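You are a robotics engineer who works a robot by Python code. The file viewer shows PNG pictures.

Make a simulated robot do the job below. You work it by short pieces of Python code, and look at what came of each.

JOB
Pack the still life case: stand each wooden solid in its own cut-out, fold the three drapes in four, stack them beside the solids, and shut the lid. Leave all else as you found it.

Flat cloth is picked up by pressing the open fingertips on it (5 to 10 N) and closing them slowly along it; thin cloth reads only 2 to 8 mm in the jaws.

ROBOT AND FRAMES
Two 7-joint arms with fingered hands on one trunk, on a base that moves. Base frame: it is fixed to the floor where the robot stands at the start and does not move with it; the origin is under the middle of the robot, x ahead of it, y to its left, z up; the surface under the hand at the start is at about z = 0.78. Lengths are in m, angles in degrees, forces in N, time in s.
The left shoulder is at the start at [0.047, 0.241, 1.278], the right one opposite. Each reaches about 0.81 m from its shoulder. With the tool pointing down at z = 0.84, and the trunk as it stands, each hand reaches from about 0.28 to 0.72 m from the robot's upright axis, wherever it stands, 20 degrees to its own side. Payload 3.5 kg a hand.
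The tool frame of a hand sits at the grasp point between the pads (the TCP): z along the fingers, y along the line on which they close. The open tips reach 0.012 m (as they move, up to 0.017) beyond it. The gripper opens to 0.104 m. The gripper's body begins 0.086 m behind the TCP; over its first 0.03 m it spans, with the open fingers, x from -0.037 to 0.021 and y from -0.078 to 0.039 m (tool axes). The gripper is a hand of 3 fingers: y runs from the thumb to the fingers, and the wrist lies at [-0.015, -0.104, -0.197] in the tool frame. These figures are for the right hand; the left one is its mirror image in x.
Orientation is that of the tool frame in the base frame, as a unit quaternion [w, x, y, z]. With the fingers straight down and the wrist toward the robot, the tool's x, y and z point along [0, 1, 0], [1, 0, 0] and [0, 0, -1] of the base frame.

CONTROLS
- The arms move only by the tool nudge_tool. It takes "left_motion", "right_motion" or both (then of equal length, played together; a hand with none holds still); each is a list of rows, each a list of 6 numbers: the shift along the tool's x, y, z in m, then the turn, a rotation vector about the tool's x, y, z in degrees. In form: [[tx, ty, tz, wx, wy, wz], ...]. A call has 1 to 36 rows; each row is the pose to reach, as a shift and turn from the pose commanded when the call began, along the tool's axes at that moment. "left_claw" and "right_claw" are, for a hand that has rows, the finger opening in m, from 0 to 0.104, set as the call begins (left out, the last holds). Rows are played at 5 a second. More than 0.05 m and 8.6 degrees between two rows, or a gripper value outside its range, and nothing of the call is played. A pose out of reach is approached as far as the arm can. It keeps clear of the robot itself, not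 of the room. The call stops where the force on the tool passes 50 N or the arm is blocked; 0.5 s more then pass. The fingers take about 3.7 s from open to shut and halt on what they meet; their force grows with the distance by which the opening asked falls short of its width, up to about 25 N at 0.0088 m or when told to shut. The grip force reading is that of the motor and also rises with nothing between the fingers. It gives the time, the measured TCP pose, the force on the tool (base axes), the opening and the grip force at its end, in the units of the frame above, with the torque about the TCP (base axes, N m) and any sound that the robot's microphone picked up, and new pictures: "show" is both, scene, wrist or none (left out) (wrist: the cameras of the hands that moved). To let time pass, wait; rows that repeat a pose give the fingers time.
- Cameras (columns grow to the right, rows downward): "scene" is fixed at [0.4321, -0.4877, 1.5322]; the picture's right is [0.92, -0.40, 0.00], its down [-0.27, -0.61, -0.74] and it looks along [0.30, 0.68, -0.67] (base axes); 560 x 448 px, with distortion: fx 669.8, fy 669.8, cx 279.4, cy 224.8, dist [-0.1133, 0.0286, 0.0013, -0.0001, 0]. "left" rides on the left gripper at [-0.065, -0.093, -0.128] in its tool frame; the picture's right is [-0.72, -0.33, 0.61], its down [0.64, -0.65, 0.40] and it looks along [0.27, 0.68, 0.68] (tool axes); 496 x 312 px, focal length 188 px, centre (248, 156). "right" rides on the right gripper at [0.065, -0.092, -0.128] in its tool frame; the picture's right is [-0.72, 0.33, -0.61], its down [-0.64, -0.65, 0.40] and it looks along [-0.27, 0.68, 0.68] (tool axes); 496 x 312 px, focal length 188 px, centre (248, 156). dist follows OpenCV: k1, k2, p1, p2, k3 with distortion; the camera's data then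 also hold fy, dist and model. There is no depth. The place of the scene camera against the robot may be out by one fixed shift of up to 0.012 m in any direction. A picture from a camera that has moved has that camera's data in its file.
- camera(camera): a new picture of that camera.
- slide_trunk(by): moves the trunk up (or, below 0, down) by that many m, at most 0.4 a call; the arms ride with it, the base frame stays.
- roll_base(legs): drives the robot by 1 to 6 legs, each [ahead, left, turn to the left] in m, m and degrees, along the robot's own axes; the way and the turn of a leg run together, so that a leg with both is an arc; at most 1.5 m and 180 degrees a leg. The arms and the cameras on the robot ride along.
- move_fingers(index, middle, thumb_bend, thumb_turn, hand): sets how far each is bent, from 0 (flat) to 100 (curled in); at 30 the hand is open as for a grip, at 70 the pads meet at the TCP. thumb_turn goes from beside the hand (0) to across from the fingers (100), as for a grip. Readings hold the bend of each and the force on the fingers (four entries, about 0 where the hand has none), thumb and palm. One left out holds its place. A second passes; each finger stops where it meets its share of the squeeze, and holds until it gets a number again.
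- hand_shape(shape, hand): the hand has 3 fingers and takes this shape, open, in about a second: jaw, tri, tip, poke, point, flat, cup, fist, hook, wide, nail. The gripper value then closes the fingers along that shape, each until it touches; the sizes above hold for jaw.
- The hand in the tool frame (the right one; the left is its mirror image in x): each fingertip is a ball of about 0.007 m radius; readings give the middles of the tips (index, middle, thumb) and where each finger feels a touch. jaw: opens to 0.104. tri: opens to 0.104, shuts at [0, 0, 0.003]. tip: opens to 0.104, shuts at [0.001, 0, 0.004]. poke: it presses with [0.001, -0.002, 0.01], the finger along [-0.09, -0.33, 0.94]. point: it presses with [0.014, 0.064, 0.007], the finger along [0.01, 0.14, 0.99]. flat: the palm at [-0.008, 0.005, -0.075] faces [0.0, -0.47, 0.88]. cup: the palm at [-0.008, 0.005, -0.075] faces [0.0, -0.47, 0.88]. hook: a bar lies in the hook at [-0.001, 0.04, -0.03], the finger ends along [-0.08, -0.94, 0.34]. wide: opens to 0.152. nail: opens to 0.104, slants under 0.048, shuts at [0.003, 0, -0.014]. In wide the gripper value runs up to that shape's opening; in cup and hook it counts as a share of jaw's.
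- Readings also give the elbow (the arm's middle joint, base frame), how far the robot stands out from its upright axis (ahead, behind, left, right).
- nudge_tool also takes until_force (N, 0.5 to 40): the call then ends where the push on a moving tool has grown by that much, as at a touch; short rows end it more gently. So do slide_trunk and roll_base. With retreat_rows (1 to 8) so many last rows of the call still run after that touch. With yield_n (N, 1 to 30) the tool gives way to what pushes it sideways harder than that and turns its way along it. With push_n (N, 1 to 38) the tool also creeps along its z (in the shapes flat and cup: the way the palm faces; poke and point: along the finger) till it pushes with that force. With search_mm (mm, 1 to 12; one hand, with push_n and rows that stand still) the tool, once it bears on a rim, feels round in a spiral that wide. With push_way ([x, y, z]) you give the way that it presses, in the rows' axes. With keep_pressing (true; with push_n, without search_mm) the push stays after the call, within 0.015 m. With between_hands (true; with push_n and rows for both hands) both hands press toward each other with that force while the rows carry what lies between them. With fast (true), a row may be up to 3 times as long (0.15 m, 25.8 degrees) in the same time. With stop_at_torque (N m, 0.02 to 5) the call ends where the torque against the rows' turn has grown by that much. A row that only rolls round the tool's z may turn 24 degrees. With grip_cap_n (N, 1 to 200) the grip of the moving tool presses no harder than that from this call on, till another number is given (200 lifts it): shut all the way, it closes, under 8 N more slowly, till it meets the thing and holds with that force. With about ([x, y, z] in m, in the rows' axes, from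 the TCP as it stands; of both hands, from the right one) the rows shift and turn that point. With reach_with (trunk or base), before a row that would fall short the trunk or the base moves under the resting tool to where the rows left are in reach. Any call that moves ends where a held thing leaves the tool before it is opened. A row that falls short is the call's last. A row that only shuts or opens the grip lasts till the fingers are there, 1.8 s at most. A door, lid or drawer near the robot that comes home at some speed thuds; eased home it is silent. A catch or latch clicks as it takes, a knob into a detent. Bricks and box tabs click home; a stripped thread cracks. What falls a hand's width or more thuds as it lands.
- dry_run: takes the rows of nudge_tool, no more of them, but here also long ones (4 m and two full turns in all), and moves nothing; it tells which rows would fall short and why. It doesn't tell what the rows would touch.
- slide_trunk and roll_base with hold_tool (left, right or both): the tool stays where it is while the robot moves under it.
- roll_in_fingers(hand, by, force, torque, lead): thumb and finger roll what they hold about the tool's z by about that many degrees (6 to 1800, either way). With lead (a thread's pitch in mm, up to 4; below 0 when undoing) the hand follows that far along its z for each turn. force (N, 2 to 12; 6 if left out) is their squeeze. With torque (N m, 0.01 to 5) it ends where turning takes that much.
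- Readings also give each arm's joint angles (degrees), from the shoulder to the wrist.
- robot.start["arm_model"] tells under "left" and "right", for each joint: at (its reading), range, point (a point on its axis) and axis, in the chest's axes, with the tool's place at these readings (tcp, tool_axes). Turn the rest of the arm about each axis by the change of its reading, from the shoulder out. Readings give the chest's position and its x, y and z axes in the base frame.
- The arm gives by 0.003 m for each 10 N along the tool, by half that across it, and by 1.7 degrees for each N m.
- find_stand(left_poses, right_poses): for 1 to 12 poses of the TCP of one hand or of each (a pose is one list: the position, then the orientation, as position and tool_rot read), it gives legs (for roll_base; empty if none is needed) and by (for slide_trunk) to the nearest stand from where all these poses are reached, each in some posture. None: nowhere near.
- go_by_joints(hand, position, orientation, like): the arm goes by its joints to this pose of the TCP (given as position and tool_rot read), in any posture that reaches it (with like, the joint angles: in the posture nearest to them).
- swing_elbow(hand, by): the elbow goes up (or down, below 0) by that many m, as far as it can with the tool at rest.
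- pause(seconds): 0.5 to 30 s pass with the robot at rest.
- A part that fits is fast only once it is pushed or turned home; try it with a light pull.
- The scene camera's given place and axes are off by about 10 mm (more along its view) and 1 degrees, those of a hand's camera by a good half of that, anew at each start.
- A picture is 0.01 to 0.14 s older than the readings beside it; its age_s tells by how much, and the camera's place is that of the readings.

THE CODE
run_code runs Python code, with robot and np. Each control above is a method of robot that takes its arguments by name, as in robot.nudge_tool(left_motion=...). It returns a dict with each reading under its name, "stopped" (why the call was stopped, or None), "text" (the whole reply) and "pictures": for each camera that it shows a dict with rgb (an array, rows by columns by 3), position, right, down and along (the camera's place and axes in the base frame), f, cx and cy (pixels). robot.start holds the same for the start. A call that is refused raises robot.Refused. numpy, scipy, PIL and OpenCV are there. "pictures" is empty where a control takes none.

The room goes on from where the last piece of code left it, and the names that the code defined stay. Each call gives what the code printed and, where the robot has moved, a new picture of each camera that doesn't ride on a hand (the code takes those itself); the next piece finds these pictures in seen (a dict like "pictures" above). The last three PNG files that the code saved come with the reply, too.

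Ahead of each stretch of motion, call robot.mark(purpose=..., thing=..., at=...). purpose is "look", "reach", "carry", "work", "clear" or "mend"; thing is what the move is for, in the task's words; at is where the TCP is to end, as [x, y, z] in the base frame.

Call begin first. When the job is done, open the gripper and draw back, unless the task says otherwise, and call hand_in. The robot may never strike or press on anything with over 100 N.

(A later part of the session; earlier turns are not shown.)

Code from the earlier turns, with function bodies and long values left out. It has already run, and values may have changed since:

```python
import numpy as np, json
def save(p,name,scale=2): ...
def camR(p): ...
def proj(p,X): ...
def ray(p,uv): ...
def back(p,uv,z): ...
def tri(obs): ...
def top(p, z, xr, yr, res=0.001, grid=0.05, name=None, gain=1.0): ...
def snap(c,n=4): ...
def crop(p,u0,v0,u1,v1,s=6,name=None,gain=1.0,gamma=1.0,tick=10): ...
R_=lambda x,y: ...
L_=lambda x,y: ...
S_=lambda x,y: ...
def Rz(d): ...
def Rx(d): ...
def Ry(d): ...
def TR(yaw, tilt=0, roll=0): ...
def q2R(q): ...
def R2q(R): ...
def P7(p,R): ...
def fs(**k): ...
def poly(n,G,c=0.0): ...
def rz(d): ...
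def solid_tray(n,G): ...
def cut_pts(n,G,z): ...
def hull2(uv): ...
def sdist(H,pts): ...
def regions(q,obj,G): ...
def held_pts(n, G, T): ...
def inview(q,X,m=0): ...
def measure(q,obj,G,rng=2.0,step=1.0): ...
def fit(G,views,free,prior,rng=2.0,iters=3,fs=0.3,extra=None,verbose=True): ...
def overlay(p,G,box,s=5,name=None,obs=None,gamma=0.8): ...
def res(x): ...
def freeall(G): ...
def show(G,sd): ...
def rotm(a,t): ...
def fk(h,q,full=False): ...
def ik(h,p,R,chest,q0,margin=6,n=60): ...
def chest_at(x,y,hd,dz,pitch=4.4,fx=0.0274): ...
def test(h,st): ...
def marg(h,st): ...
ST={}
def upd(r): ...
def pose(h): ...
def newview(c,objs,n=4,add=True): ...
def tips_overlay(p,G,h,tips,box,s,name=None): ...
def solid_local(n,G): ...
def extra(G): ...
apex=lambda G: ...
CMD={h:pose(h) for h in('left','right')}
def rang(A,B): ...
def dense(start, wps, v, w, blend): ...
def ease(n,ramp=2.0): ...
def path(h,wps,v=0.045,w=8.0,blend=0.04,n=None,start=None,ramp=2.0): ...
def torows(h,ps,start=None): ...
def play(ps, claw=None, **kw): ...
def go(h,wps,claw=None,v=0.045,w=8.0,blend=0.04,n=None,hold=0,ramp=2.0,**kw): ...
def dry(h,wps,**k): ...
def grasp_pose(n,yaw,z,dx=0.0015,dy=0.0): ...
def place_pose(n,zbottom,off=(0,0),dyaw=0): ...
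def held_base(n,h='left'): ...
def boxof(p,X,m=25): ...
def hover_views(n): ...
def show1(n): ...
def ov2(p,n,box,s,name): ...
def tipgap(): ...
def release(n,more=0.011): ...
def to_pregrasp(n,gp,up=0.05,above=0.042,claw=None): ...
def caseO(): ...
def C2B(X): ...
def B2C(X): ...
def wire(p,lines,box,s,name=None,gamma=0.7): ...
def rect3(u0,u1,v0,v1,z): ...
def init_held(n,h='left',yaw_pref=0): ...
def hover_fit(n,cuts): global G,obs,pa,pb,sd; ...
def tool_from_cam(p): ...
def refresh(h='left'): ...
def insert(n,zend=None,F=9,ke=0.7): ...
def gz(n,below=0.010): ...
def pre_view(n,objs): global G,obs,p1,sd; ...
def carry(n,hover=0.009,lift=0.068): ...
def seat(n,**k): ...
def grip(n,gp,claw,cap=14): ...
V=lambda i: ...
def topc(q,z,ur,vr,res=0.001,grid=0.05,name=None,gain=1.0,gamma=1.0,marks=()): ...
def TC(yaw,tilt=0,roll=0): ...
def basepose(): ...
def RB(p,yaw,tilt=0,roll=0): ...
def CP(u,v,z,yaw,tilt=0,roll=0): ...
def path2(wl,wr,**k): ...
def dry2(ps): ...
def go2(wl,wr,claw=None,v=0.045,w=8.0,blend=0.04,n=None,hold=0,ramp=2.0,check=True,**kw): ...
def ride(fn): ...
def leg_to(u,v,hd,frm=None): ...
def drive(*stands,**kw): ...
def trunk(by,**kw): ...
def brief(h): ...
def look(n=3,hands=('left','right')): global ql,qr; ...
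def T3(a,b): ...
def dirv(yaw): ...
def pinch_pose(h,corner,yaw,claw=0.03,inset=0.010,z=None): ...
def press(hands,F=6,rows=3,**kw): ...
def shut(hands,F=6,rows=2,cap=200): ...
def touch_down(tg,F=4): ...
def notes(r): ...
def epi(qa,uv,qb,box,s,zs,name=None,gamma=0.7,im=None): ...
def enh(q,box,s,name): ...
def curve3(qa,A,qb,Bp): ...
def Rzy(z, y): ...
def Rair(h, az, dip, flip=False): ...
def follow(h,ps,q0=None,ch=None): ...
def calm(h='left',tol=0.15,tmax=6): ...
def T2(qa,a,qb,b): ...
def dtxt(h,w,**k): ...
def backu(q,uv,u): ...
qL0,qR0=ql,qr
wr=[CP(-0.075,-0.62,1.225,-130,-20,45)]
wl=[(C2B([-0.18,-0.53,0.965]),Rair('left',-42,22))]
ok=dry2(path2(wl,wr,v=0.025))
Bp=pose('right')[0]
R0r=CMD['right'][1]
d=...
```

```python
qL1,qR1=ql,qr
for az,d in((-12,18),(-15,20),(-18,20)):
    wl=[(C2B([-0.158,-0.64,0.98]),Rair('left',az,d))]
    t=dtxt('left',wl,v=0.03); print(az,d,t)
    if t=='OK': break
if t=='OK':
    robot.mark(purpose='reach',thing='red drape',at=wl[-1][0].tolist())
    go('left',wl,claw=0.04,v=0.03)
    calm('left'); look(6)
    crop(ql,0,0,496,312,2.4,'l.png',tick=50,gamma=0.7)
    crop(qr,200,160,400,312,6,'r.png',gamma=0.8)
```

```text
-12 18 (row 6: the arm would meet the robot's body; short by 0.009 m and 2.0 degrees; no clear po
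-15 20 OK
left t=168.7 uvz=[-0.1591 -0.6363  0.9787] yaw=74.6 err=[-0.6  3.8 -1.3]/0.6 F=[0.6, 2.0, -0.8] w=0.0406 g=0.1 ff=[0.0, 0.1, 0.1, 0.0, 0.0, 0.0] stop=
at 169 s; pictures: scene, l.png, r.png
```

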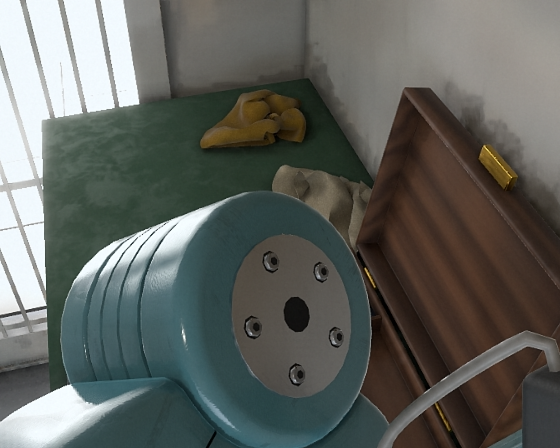

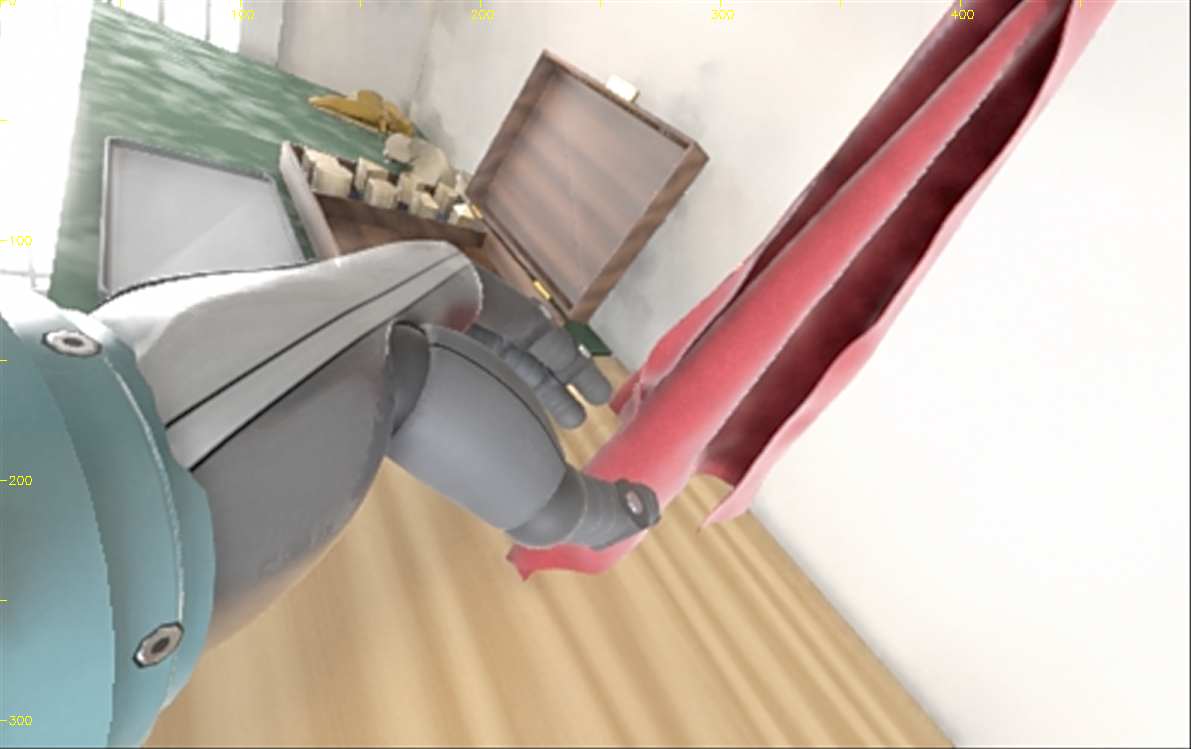

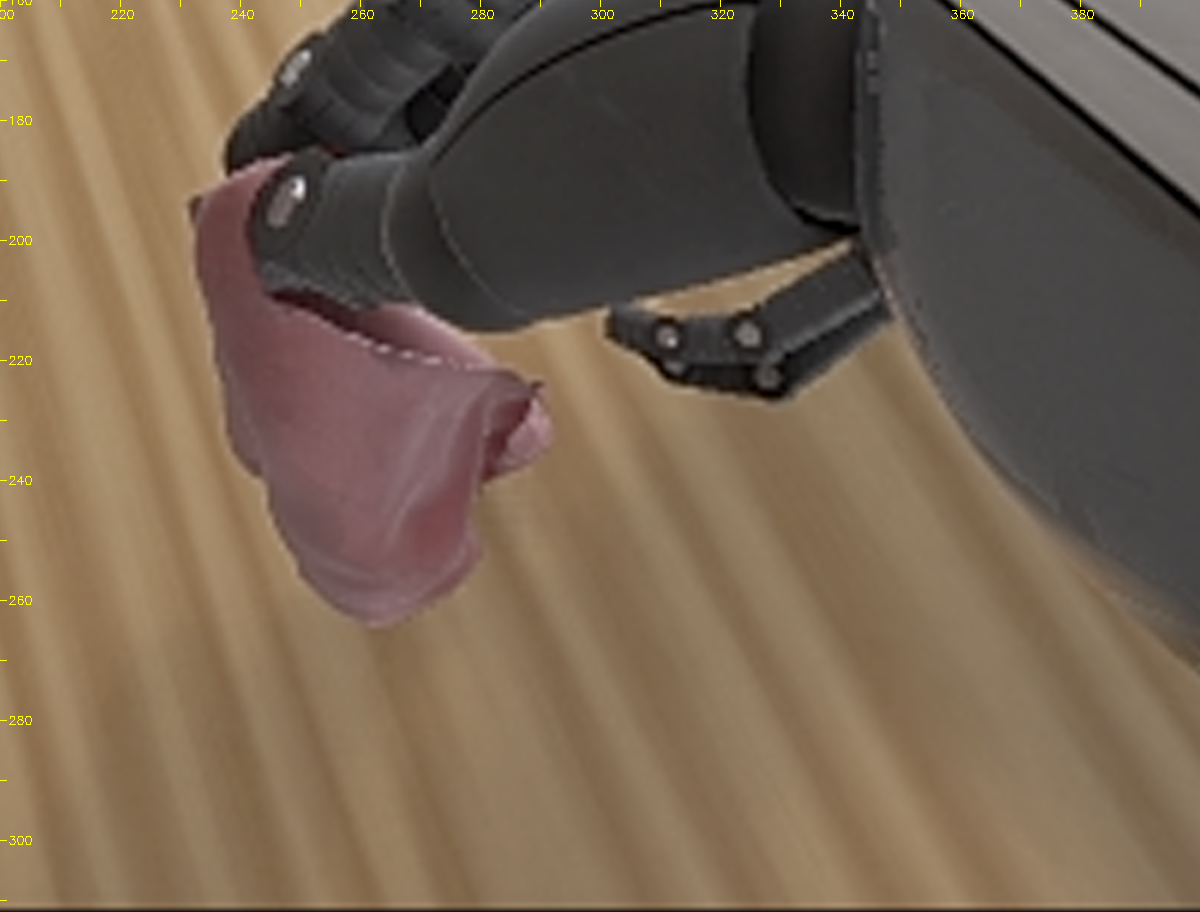

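```python
crop(ql,250,120,380,245,8,'l.png',gamma=0.9)
print('cam',B2C(np.array(ql['position'])).round(3))
print('C',T2(qL1,(346,227),ql,(290,222)))
print(curve3(qL1,[(350,220),(358,215),(370,205),(387,185),(402,172),(415,158),(435,146)],ql,[(290,222),(296,213),(306,203),(316,188),(335,166),(350,147),(362,137),(375,118),(392,92)]))
print('mid fold',curve3(qL1,[(310,215),(330,200),(350,180)],ql,[(250,215),(270,190),(290,165),(315,135),(340,105)]))
```

```text
cam [-0.284 -0.706  1.079]
C ([-0.0706, -0.6677, 0.9226], [0.3, -0.6, -0.5, 0.6])
[[-0.0682 -0.6654  0.9332  0.    ]
 [-0.0715 -0.6653  0.9483  0.    ]
 [-0.0731 -0.6642  0.9703  0.    ]
 [-0.07   -0.6601  1.0029  0.    ]
 [-0.0714 -0.659   1.0251  0.4   ]
 [-0.0699 -0.6571  1.0447  0.    ]
 [-0.0745 -0.6585  1.0647  0.    ]]
mid fold [[-0.0757 -0.6203  0.9054  0.    ]
 [-0.0815 -0.6226  0.9474  0.3   ]
 [-0.0805 -0.6222  0.986   0.4   ]]
at 169 s; pictures: l.png
```

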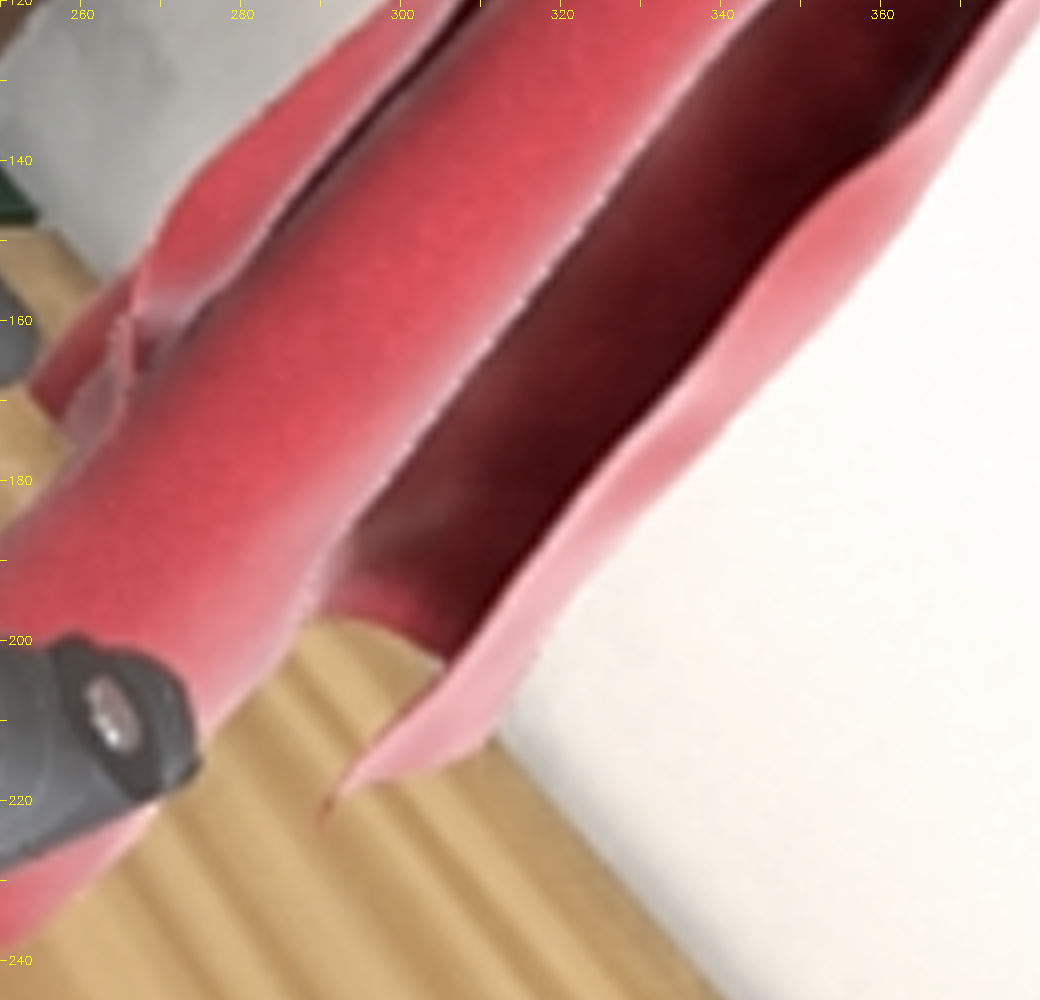

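```python
for az,d in((-10,18),(-13,18),(-15,20),(-18,20),(-22,20)):
    Rg=Rair('left',az,d)
    wl=[(C2B([-0.108,-0.669,0.958]),Rg,0.025),(C2B([-0.054,-0.668,0.947]),Rg)]
    t=dtxt('left',wl,v=0.02); print(az,d,t)
    if t=='OK': break
if t=='OK':
    robot.mark(purpose='reach',thing='red drape',at=wl[-1][0].tolist())
    go('left',wl,claw=0.03,v=0.02)
    calm('left'); look(4)
    crop(ql,180,100,360,260,6,'l.png',gamma=0.9)
```

```text
-10 18 (row 3: the arm would meet the robot's body; short by 0.008 m and 1.0 degrees; no clear po
-13 18 (row 7: joint 2, 7 at its end (1 is at the shoulder); short by 0.008 m and 0.0 degrees; th
-15 20 OK
left t=170.7 uvz=[-0.0546 -0.6653  0.9459] yaw=74.4 err=[-0.2  2.7 -1.1]/0.7 F=[0.6, 2.2, -0.8] w=0.0301 g=0.1 ff=[0.0, 0.1, 0.0, 0.1, 0.0, 0.1] stop=
at 174 s; pictures: scene, l.png
```

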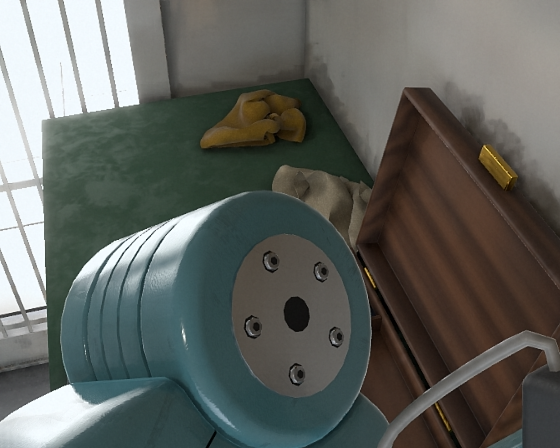

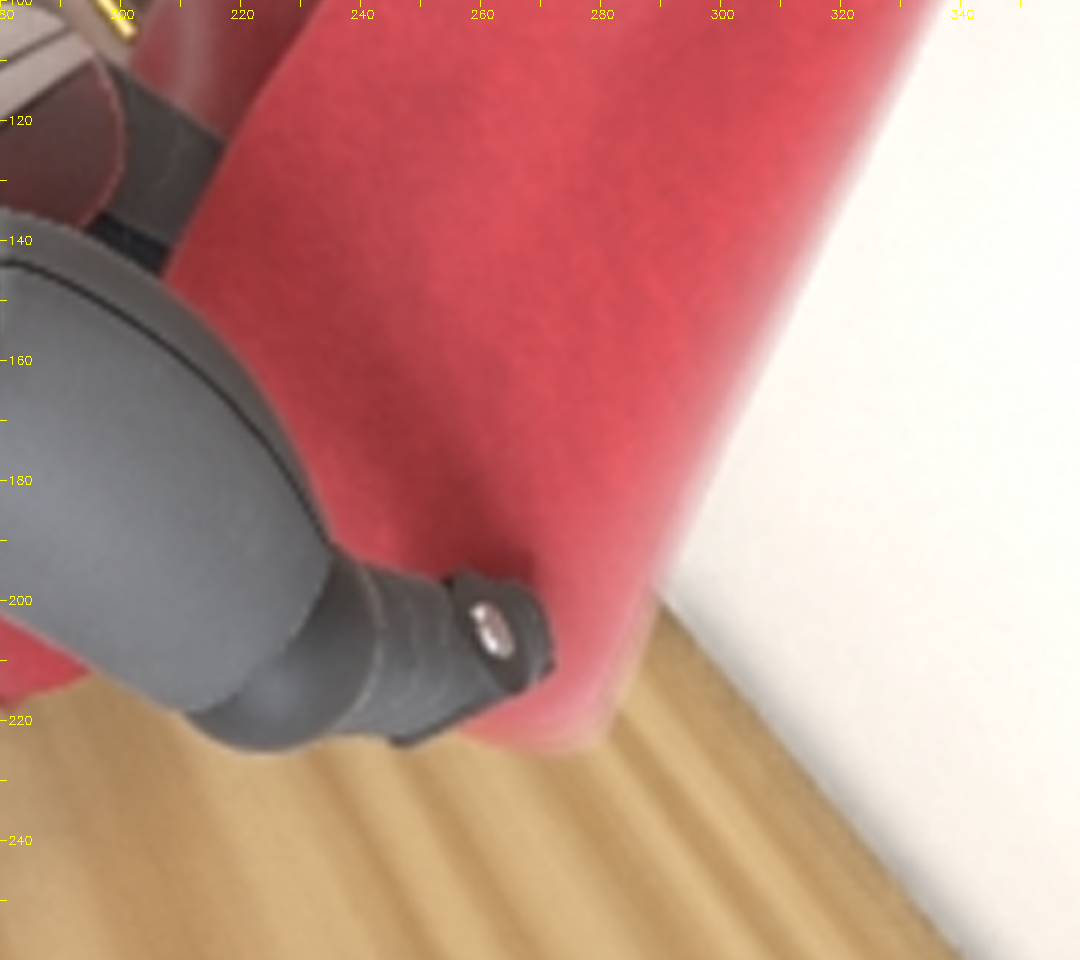

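```python
def ontool(q,h,uv,y=0.0):
    p,R=pose(h); o=R.T@(np.array(q['position'])-p); d=R.T@ray(q,np.array(uv,float)); return (o+d*(y-o[1])/d[1])
for uv in [(234,100),(222,118),(207,145),(256,222),(272,226),(281,222)]:
    print(uv,[ontool(ql,'left',uv,y).round(3).tolist() for y in(-0.01,0,0.01)])
crop(ql,0,0,496,312,2.4,'l.png',tick=50,gamma=0.9)
crop(qr,200,160,400,312,6,'r.png',gamma=0.8)
p,R=pose('left'); print(proj(ql,p), proj(ql,C2B([-0.0706,-0.6677,0.9226])),proj(ql,C2B([-0.073,-0.664,0.97])),proj(ql,C2B([-0.07,-0.66,1.0])))
```

```text
(234, 100) [[-0.048, -0.01, -0.078], [-0.047, 0.0, -0.072], [-0.045, 0.01, -0.066]]
(222, 118) [[-0.036, -0.01, -0.075], [-0.033, 0.0, -0.07], [-0.031, 0.01, -0.064]]
(207, 145) [[-0.017, -0.01, -0.07], [-0.012, 0.0, -0.063], [-0.007, 0.01, -0.057]]
(256, 222) [[0.033, -0.01, 0.044], [0.044, 0.0, 0.064], [0.054, 0.01, 0.083]]
(272, 226) [[0.033, -0.01, 0.077], [0.043, 0.0, 0.099], [0.053, 0.01, 0.122]]
(281, 222) [[0.022, -0.01, 0.082], [0.031, 0.0, 0.106], [0.04, 0.01, 0.129]]
[250.46588517 184.35526967] [227.60094358 205.6791318 ] [248.08087566 165.58640273] [267.13634415 132.35738861]
at 174 s; pictures: l.png, r.png
```

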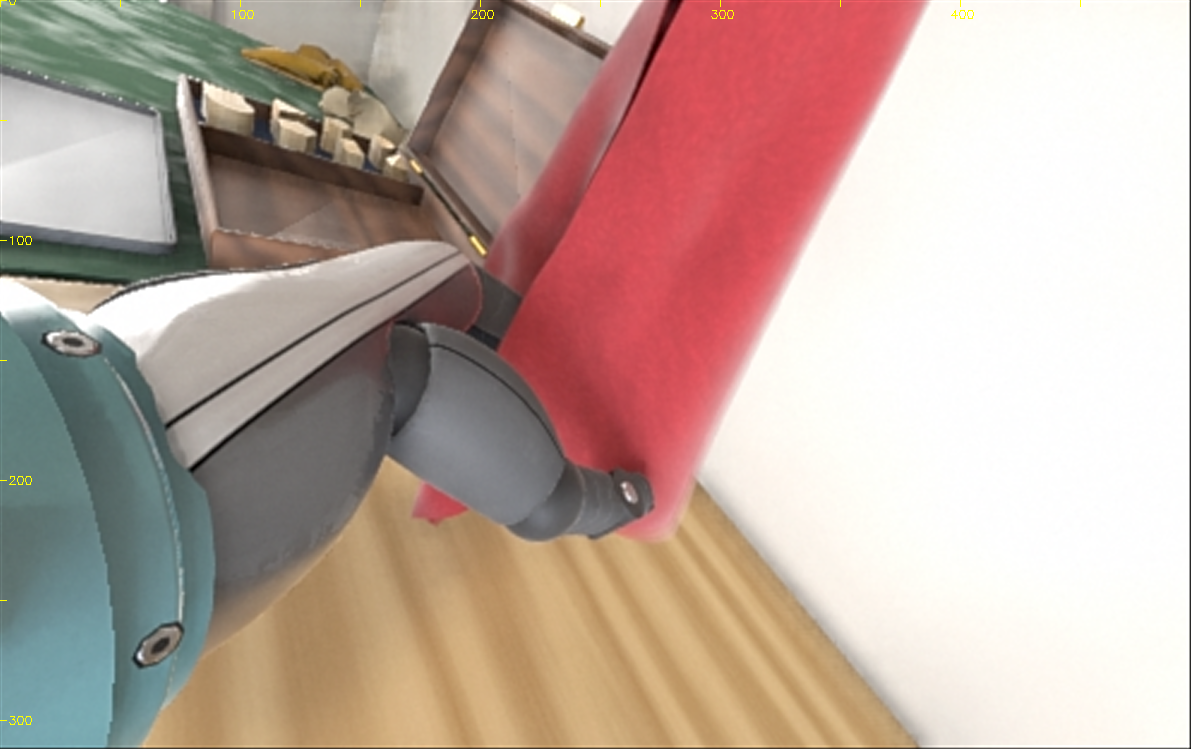

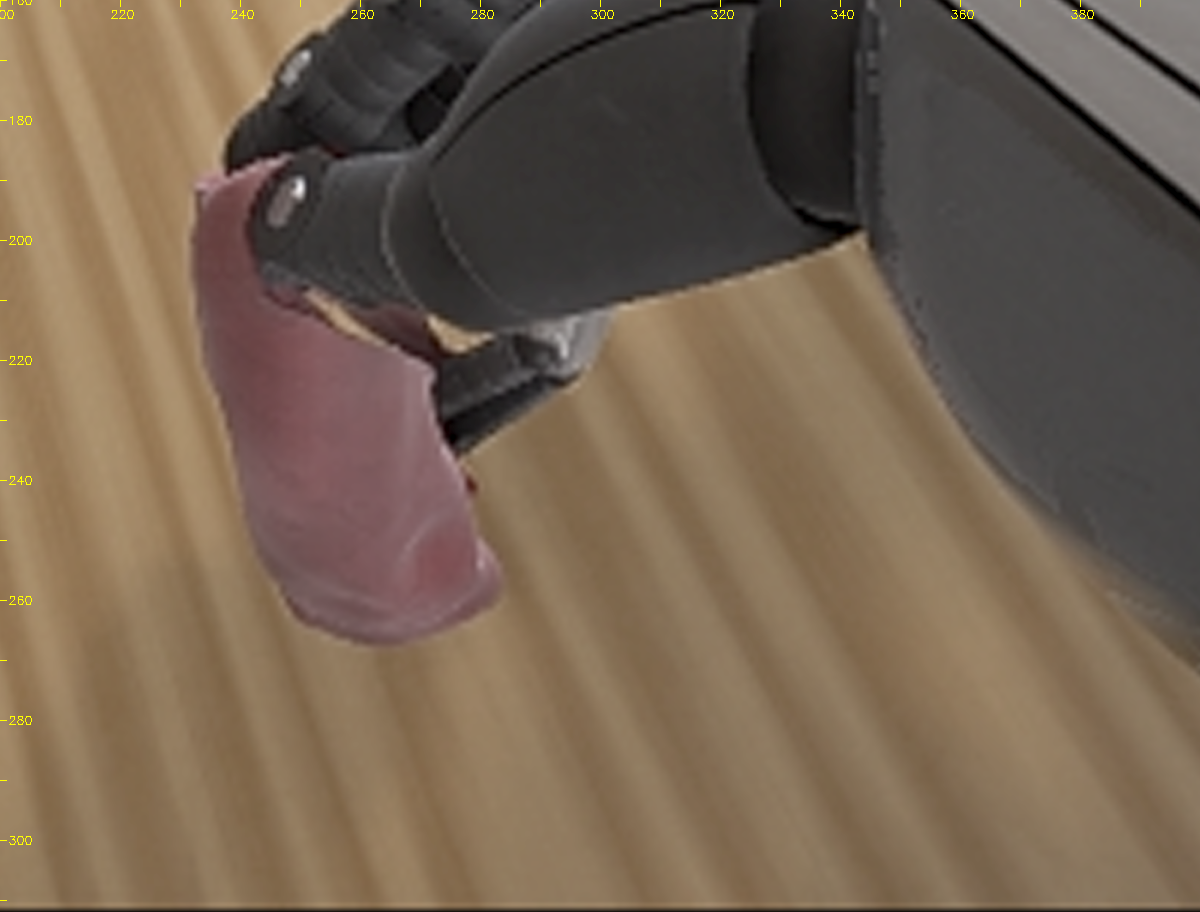

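```python
qL2=ql
wl=[(C2B([-0.086,-0.658,0.946]),Rg)]
print(dtxt('left',wl,v=0.015))
robot.mark(purpose='reach',thing='red drape',at=wl[-1][0].tolist())
go('left',wl,v=0.015)
calm('left'); look(4)
crop(ql,160,80,360,260,5.5,'l.png',gamma=0.9)
crop(qr,200,160,400,312,6,'r.png',gamma=0.8)
```

```text
OK
left t=175.5 uvz=[-0.087  -0.6553  0.9446] yaw=74.5 err=[-0.6  2.8 -1.4]/0.6 F=[0.4, 2.0, -0.9] w=0.0301 g=0.0 ff=[0.0, 0.0, 0.0, 0.1, 0.1, 0.0] stop=
at 177 s; pictures: scene, l.png, r.png
```

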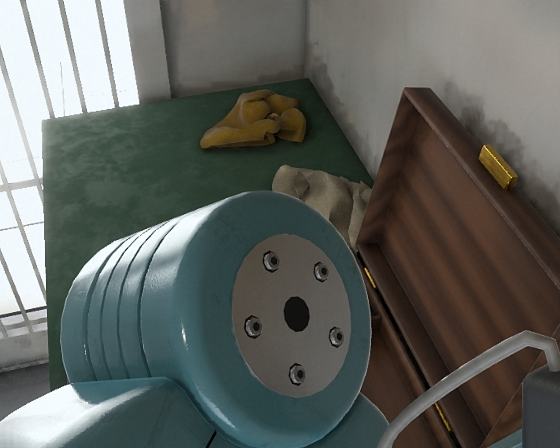

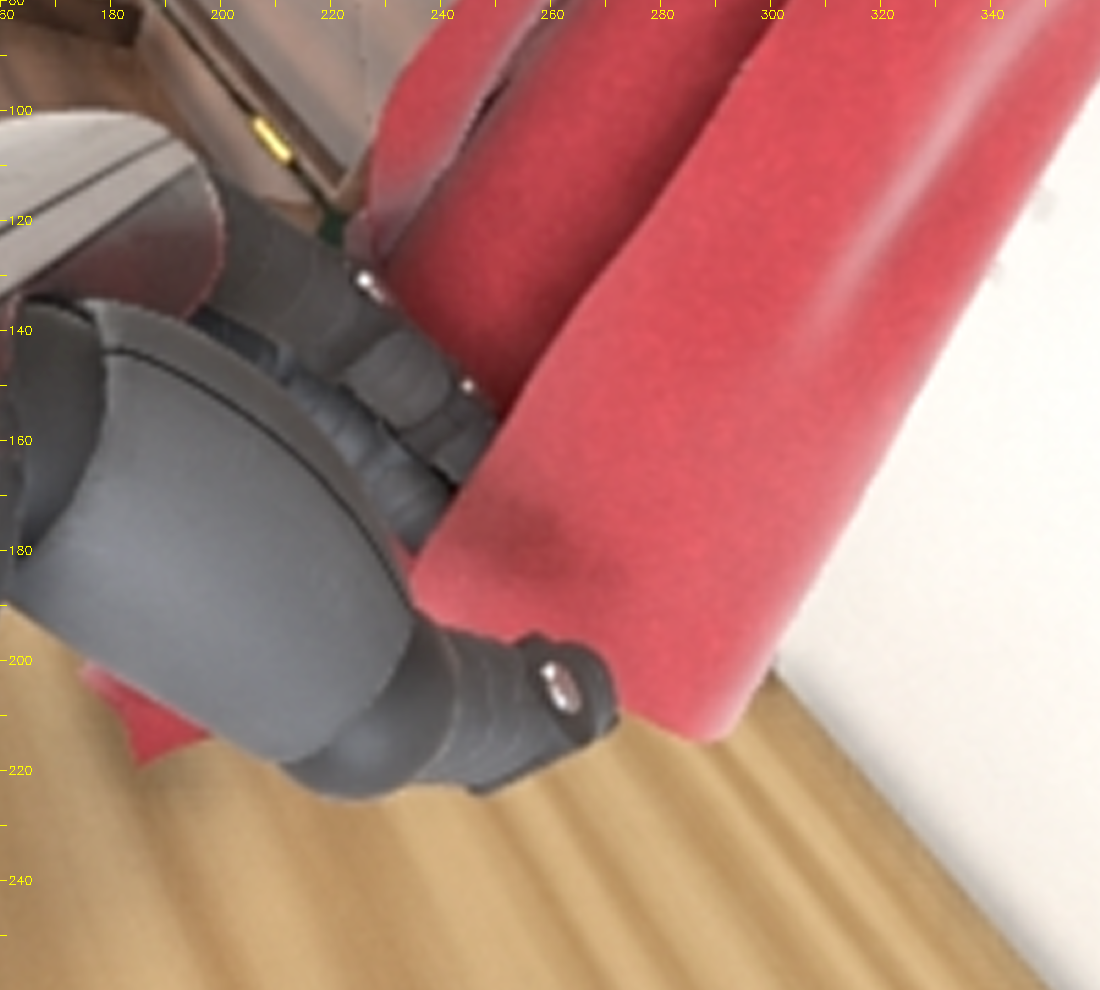

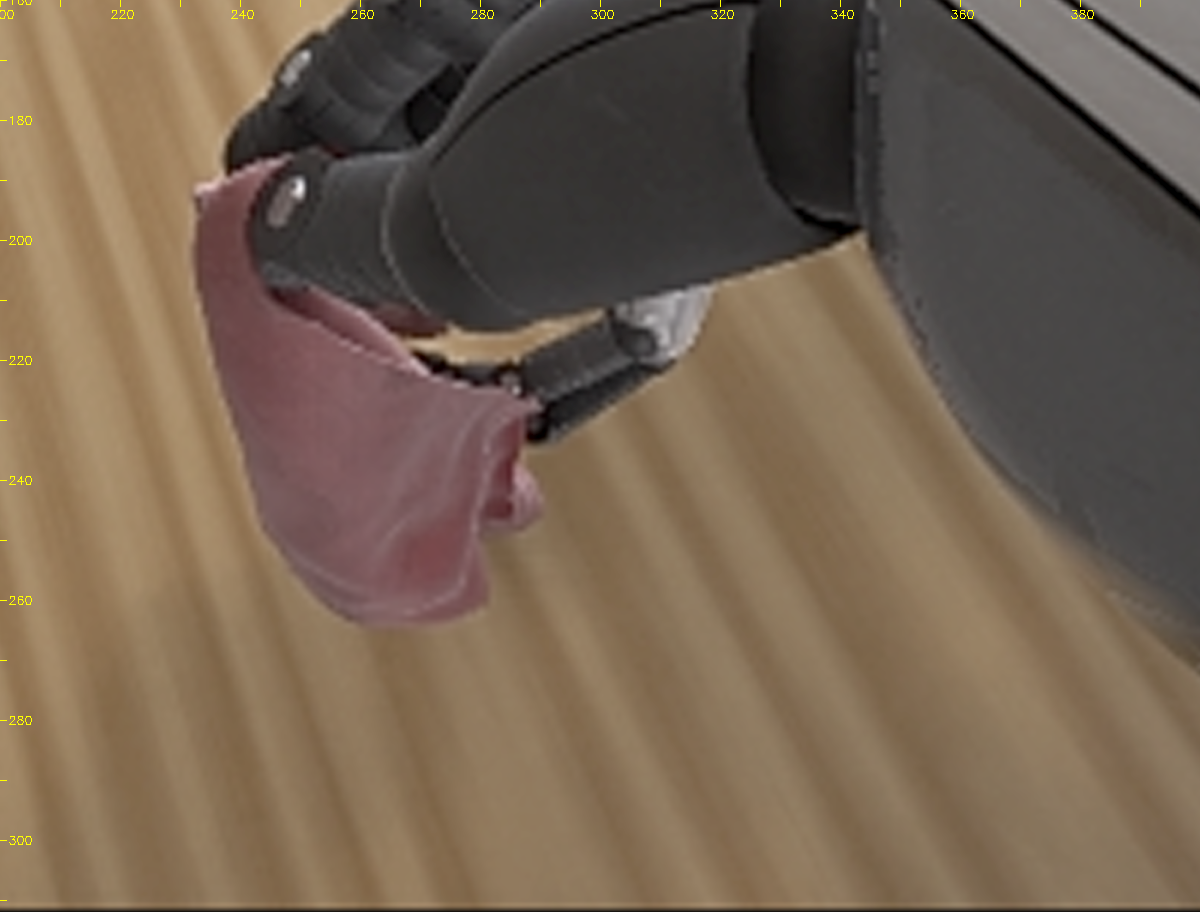

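```python
for uv in [(250,158),(243,170),(235,186)]:
    print(uv,[ontool(ql,'left',uv,y).round(3).tolist() for y in(-0.01,0,0.01)])
robot.mark(purpose='work',thing='red drape',at=CMD['left'][0].tolist())
play({'left':[CMD['left']]},{'left':0.0},grip_cap_n=7)
calm('left'); look(4)
crop(ql,160,80,360,260,5.5,'l.png',gamma=0.9)
print(ST['left_fingertips'] if 'left_fingertips' in ST else [k for k in ST if 'left' in k])
```

```text
(250, 158) [[-0.025, -0.01, -0.036], [-0.021, 0.0, -0.026], [-0.017, 0.01, -0.016]]
(243, 170) [[-0.014, -0.01, -0.032], [-0.009, 0.0, -0.021], [-0.004, 0.01, -0.01]]
(235, 186) [[0.002, -0.01, -0.024], [0.009, 0.0, -0.012], [0.016, 0.01, -0.0]]
left t=178.2 uvz=[-0.0869 -0.6552  0.9446] yaw=74.4 err=[-0.5  2.8 -1.4]/0.7 F=[0.5, 1.9, -1.3] w=0.0000 g=0.7 ff=[0.1, 0.0, 0.0, 0.1, 0.0, 0.1] stop=
[[-0.0057, 0.0017, 0.0035], [0.0111, 0.0, 0.0048], [0.0004, -0.0079, 0.0043]]
at 179 s; pictures: scene, l.png
```

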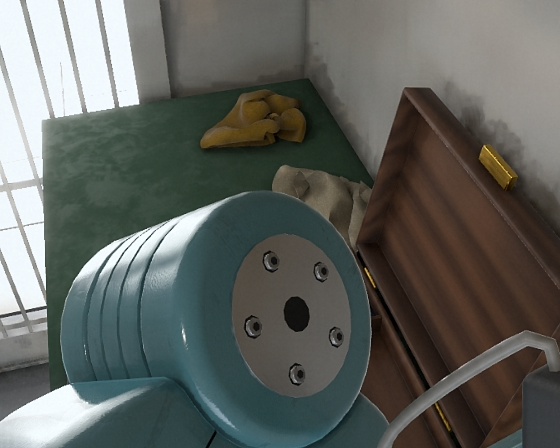

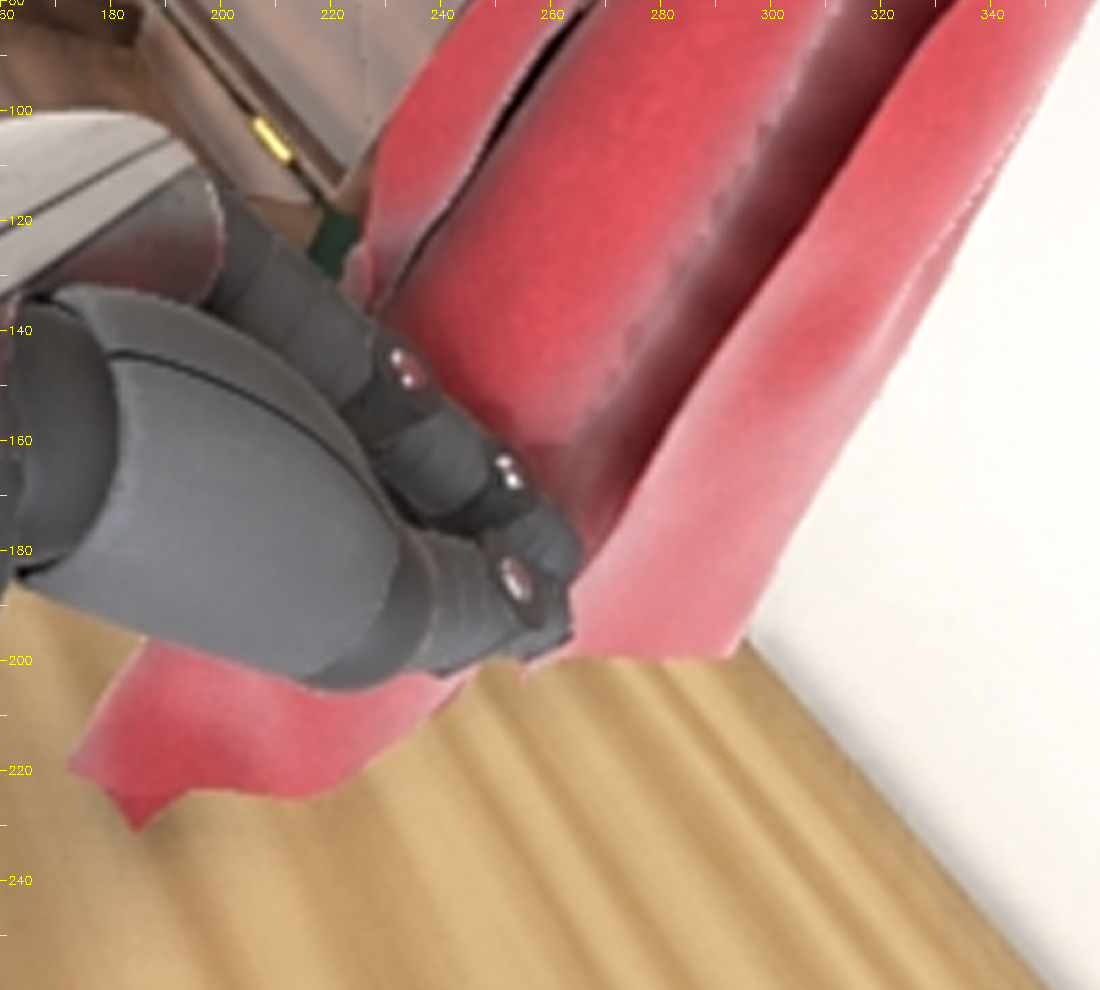

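```python
print(B2C(back(ql,np.array((255,203.)),0.9226)).round(4), T2(qL1,(346,227),ql,(255,203)))
for uv in [(264,188),(275,167),(290,145)]:
    print(uv,[ (y,B2C(pose('left')[0]+pose('left')[1]@ontool(ql,'left',uv,y)).round(3).tolist()) for y in(-0.01,-0.005,0)])
```

```text
[-0.0715 -0.6635  0.9226] ([-0.0755, -0.6652, 0.9252], [0.2, -0.5, -0.5, 0.6])
(264, 188) [(-0.01, [-0.083, -0.667, 0.952]), (-0.005, [-0.076, -0.663, 0.946]), (0, [-0.069, -0.66, 0.941])]
(275, 167) [(-0.01, [-0.088, -0.665, 0.977]), (-0.005, [-0.081, -0.662, 0.973]), (0, [-0.075, -0.659, 0.969])]
(290, 145) [(-0.01, [-0.09, -0.665, 0.999]), (-0.005, [-0.083, -0.662, 0.997]), (0, [-0.076, -0.658, 0.994])]
at 179 s; pictures: none, as the robot has not moved
```

```python
wl=[(C2B([-0.084,-0.667,0.947]),Rg,0.006),(C2B([-0.063,-0.670,0.948]),Rg)]
robot.mark(purpose='mend',thing='red drape',at=wl[-1][0].tolist())
ps_=[CMD['left']]*2+path('left',wl,v=0.01)
print(len(ps_),dry2({'left':ps_}))
play({'left':ps_},{'left':0.024})
calm('left'); look(4)
crop(ql,160,80,360,260,5.5,'l.png',gamma=0.9)
```

```text
7 True
left t=181.4 uvz=[-0.0636 -0.6672  0.9468] yaw=74.4 err=[-0.2  2.9 -1.2]/0.7 F=[1.0, 1.1, -1.0] w=0.0245 g=0.0 ff=[0.0, 0.0, 0.0, 0.1, 0.0, 0.0] stop=
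at 183 s; pictures: scene, l.png
```

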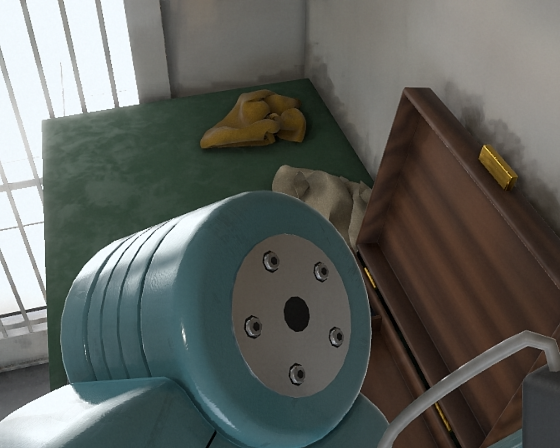

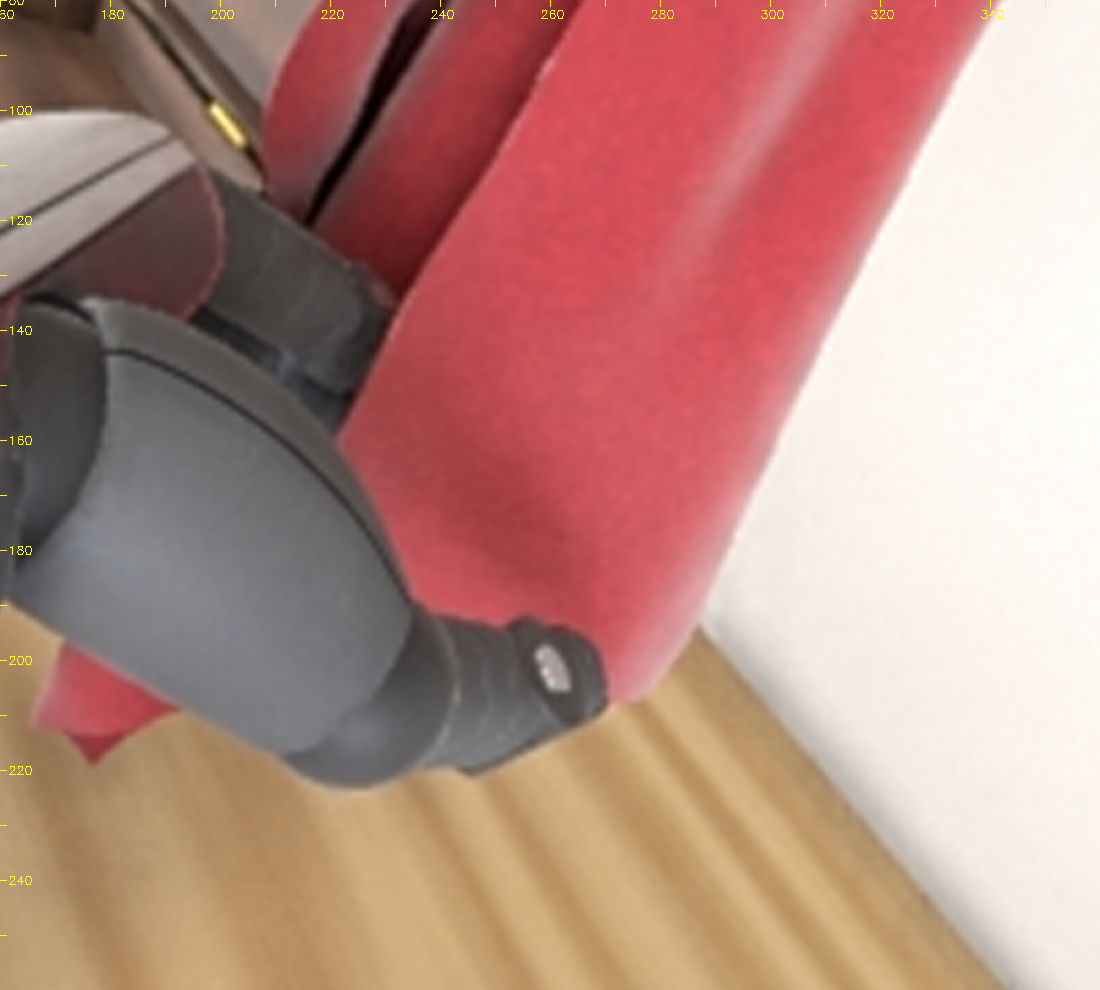

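```python
robot.mark(purpose='work',thing='red drape',at=CMD['left'][0].tolist())
play({'left':[CMD['left']]},{'left':0.0},grip_cap_n=7)
calm('left'); look(4)
crop(ql,160,80,360,260,5.5,'l.png',gamma=0.9)
print(ST['left_fingertips'],ST['right_fingertips'])
```

```text
left t=185.6 uvz=[-0.0639 -0.6672  0.9468] yaw=74.4 err=[-0.5  2.9 -1.2]/0.7 F=[0.8, 1.2, -0.9] w=0.0000 g=6.6 ff=[0.0, 0.0, 0.0, 0.0, 0.0, 0.0] stop=
[[-0.0068, 0.0018, 0.0042], [0.0109, 0.0033, 0.0039], [0.001, -0.0077, 0.0042]] [[0.0059, 0.0042, 0.0037], [-0.011, 0.0013, 0.0038], [0.0009, -0.0089, 0.0042]]
at 186 s; pictures: scene, l.png
```

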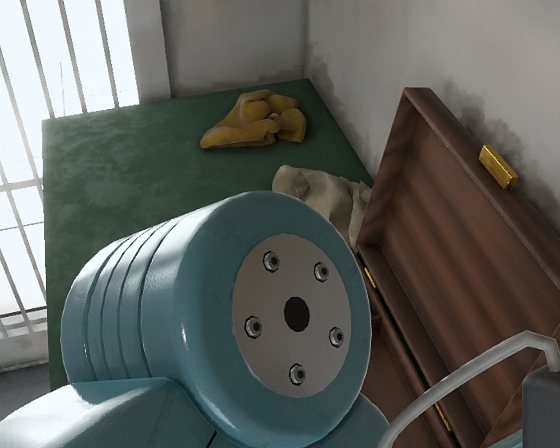

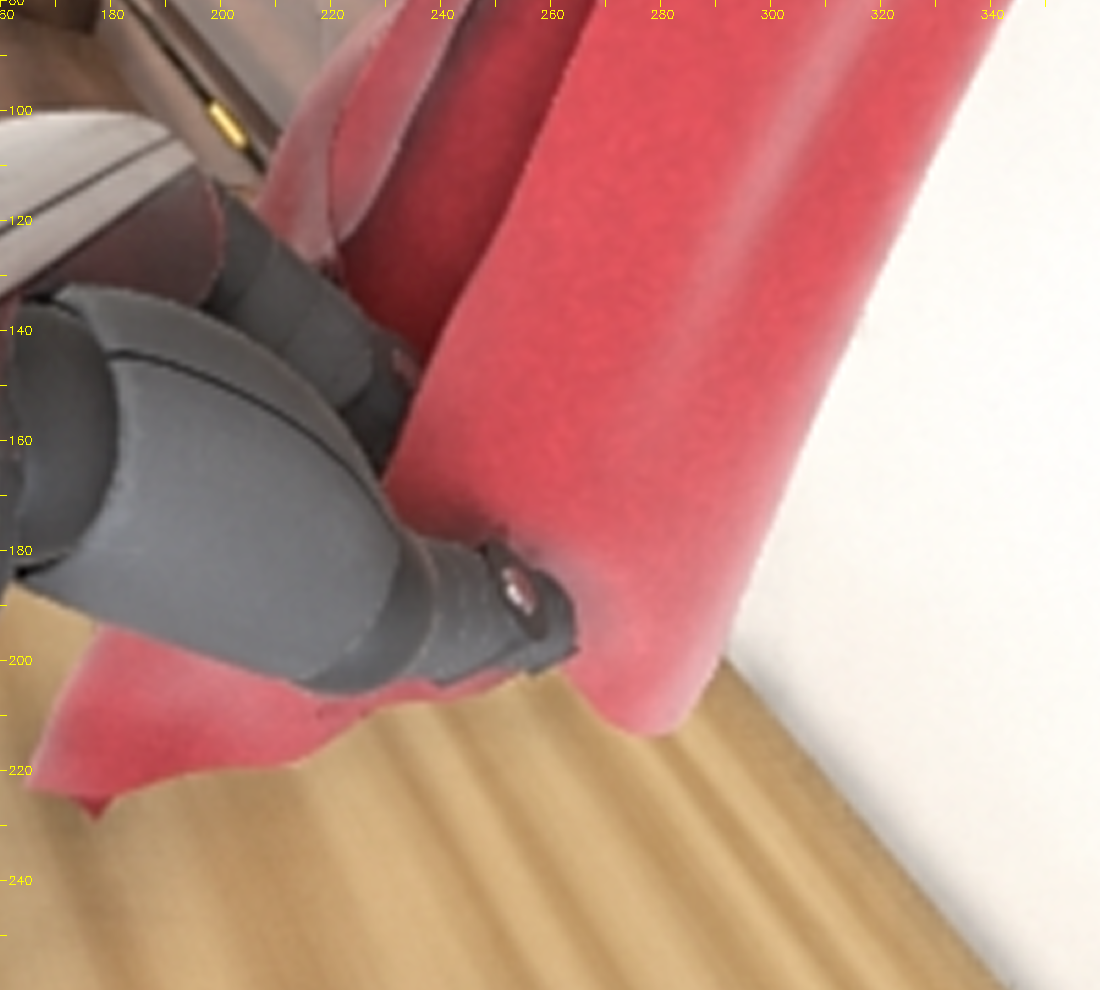

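```python
for h in('left','right'):
    m=robot.start['arm_model'][h]; print(h,{k:(v if k!='joints' else '') for k,v in m.items()} if isinstance(m,dict) else m)
    if isinstance(m,dict) and 'joints' in m:
        for j in m['joints']: print(j)
print(ST['left_joint angles'],ST['right_joint angles'])
crop(ql,0,0,496,312,2.4,'l.png',tick=50,gamma=0.9)
crop(qr,0,0,496,312,2.4,'r.png',tick=50,gamma=0.8)
```

```text
left {'at': [66.46, 40.01, -55.03, 122.96, 43.87, -100.44, 63.01], 'range': [[-66.0, 170.0], [-23.0, 147.0], [-147.0, 147.0], [2.0, 144.0], [-164.0, 164.0], [-115.0, 115.0], [-172.0, 172.0]], 'point': [[0.02, 0.1735, 0.0], [0.02, 0.2405, 0.0], [0.0835, 0.2987, -0.0277], [0.2522, 0.4164, -0.0832], [0.2995, 0.344, -0.0473], [0.3402, 0.1781, 0.0343], [0.3765, 0.1781, -0.007]], 'axis': [[0.0, -1.0, 0.0], [0.3994, 0.0, 0.9168], [-0.7022, -0.6429, 0.3059], [0.0105, -0.439, -0.8984], [-0.2152, 0.8764, -0.4308], [-0.6691, -0.4536, -0.5886], [-0.6606, 0.0001, 0.7508]], 'slides': [False, False, False, False, False, False, False], 'tcp': [0.4593, 0.163, -0.1545], 'tool_axes': [[0.0002, 1.0, 0.0], [0.9971, -0.0002, 0.0757], [0.0757, 0.0, -0.9971]]}
right {'at': [70.26, 44.06, -57.56, 128.11, -131.57, 100.83, -112.68], 'range': [[-66.0, 170.0], [-23.0, 147.0], [-147.0, 147.0], [2.0, 144.0], [-164.0, 164.0], [-115.0, 115.0], [-172.0, 172.0]], 'point': [[0.02, -0.1735, 0.0], [0.02, -0.2405, 0.0], [0.0812, -0.3034, -0.022], [0.2451, -0.4328, -0.0644], [0.2876, -0.3571, -0.0296], [0.3179, -0.1855, 0.0444], [0.3542, -0.1855, 0.0031]], 'axis': [[0.0, -1.0, 0.0], [-0.3378, 0.0, -0.9412], [0.6764, -0.6954, -0.2427], [-0.0661, -0.3855, 0.9203], [0.1598, 0.9064, 0.3911], [-0.693, 0.3852, -0.6094], [0.6604, 0.0003, -0.7509]], 'slides': [False, False, False, False, False, False, False],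 'tcp': [0.4369, -0.1703, -0.1444], 'tool_axes': [[-0.0005, 1.0, 0.0], [0.9971, 0.0005, 0.0755], [0.0755, 0.0, -0.9971]]}
[63.7, -23.0, -79.5, 59.6, -25.7, -101.8, 168.2] [140.8, -15.8, -122.8, 42.4, -71.7, 114.8, 10.4]
at 186 s; pictures: l.png, r.png
```

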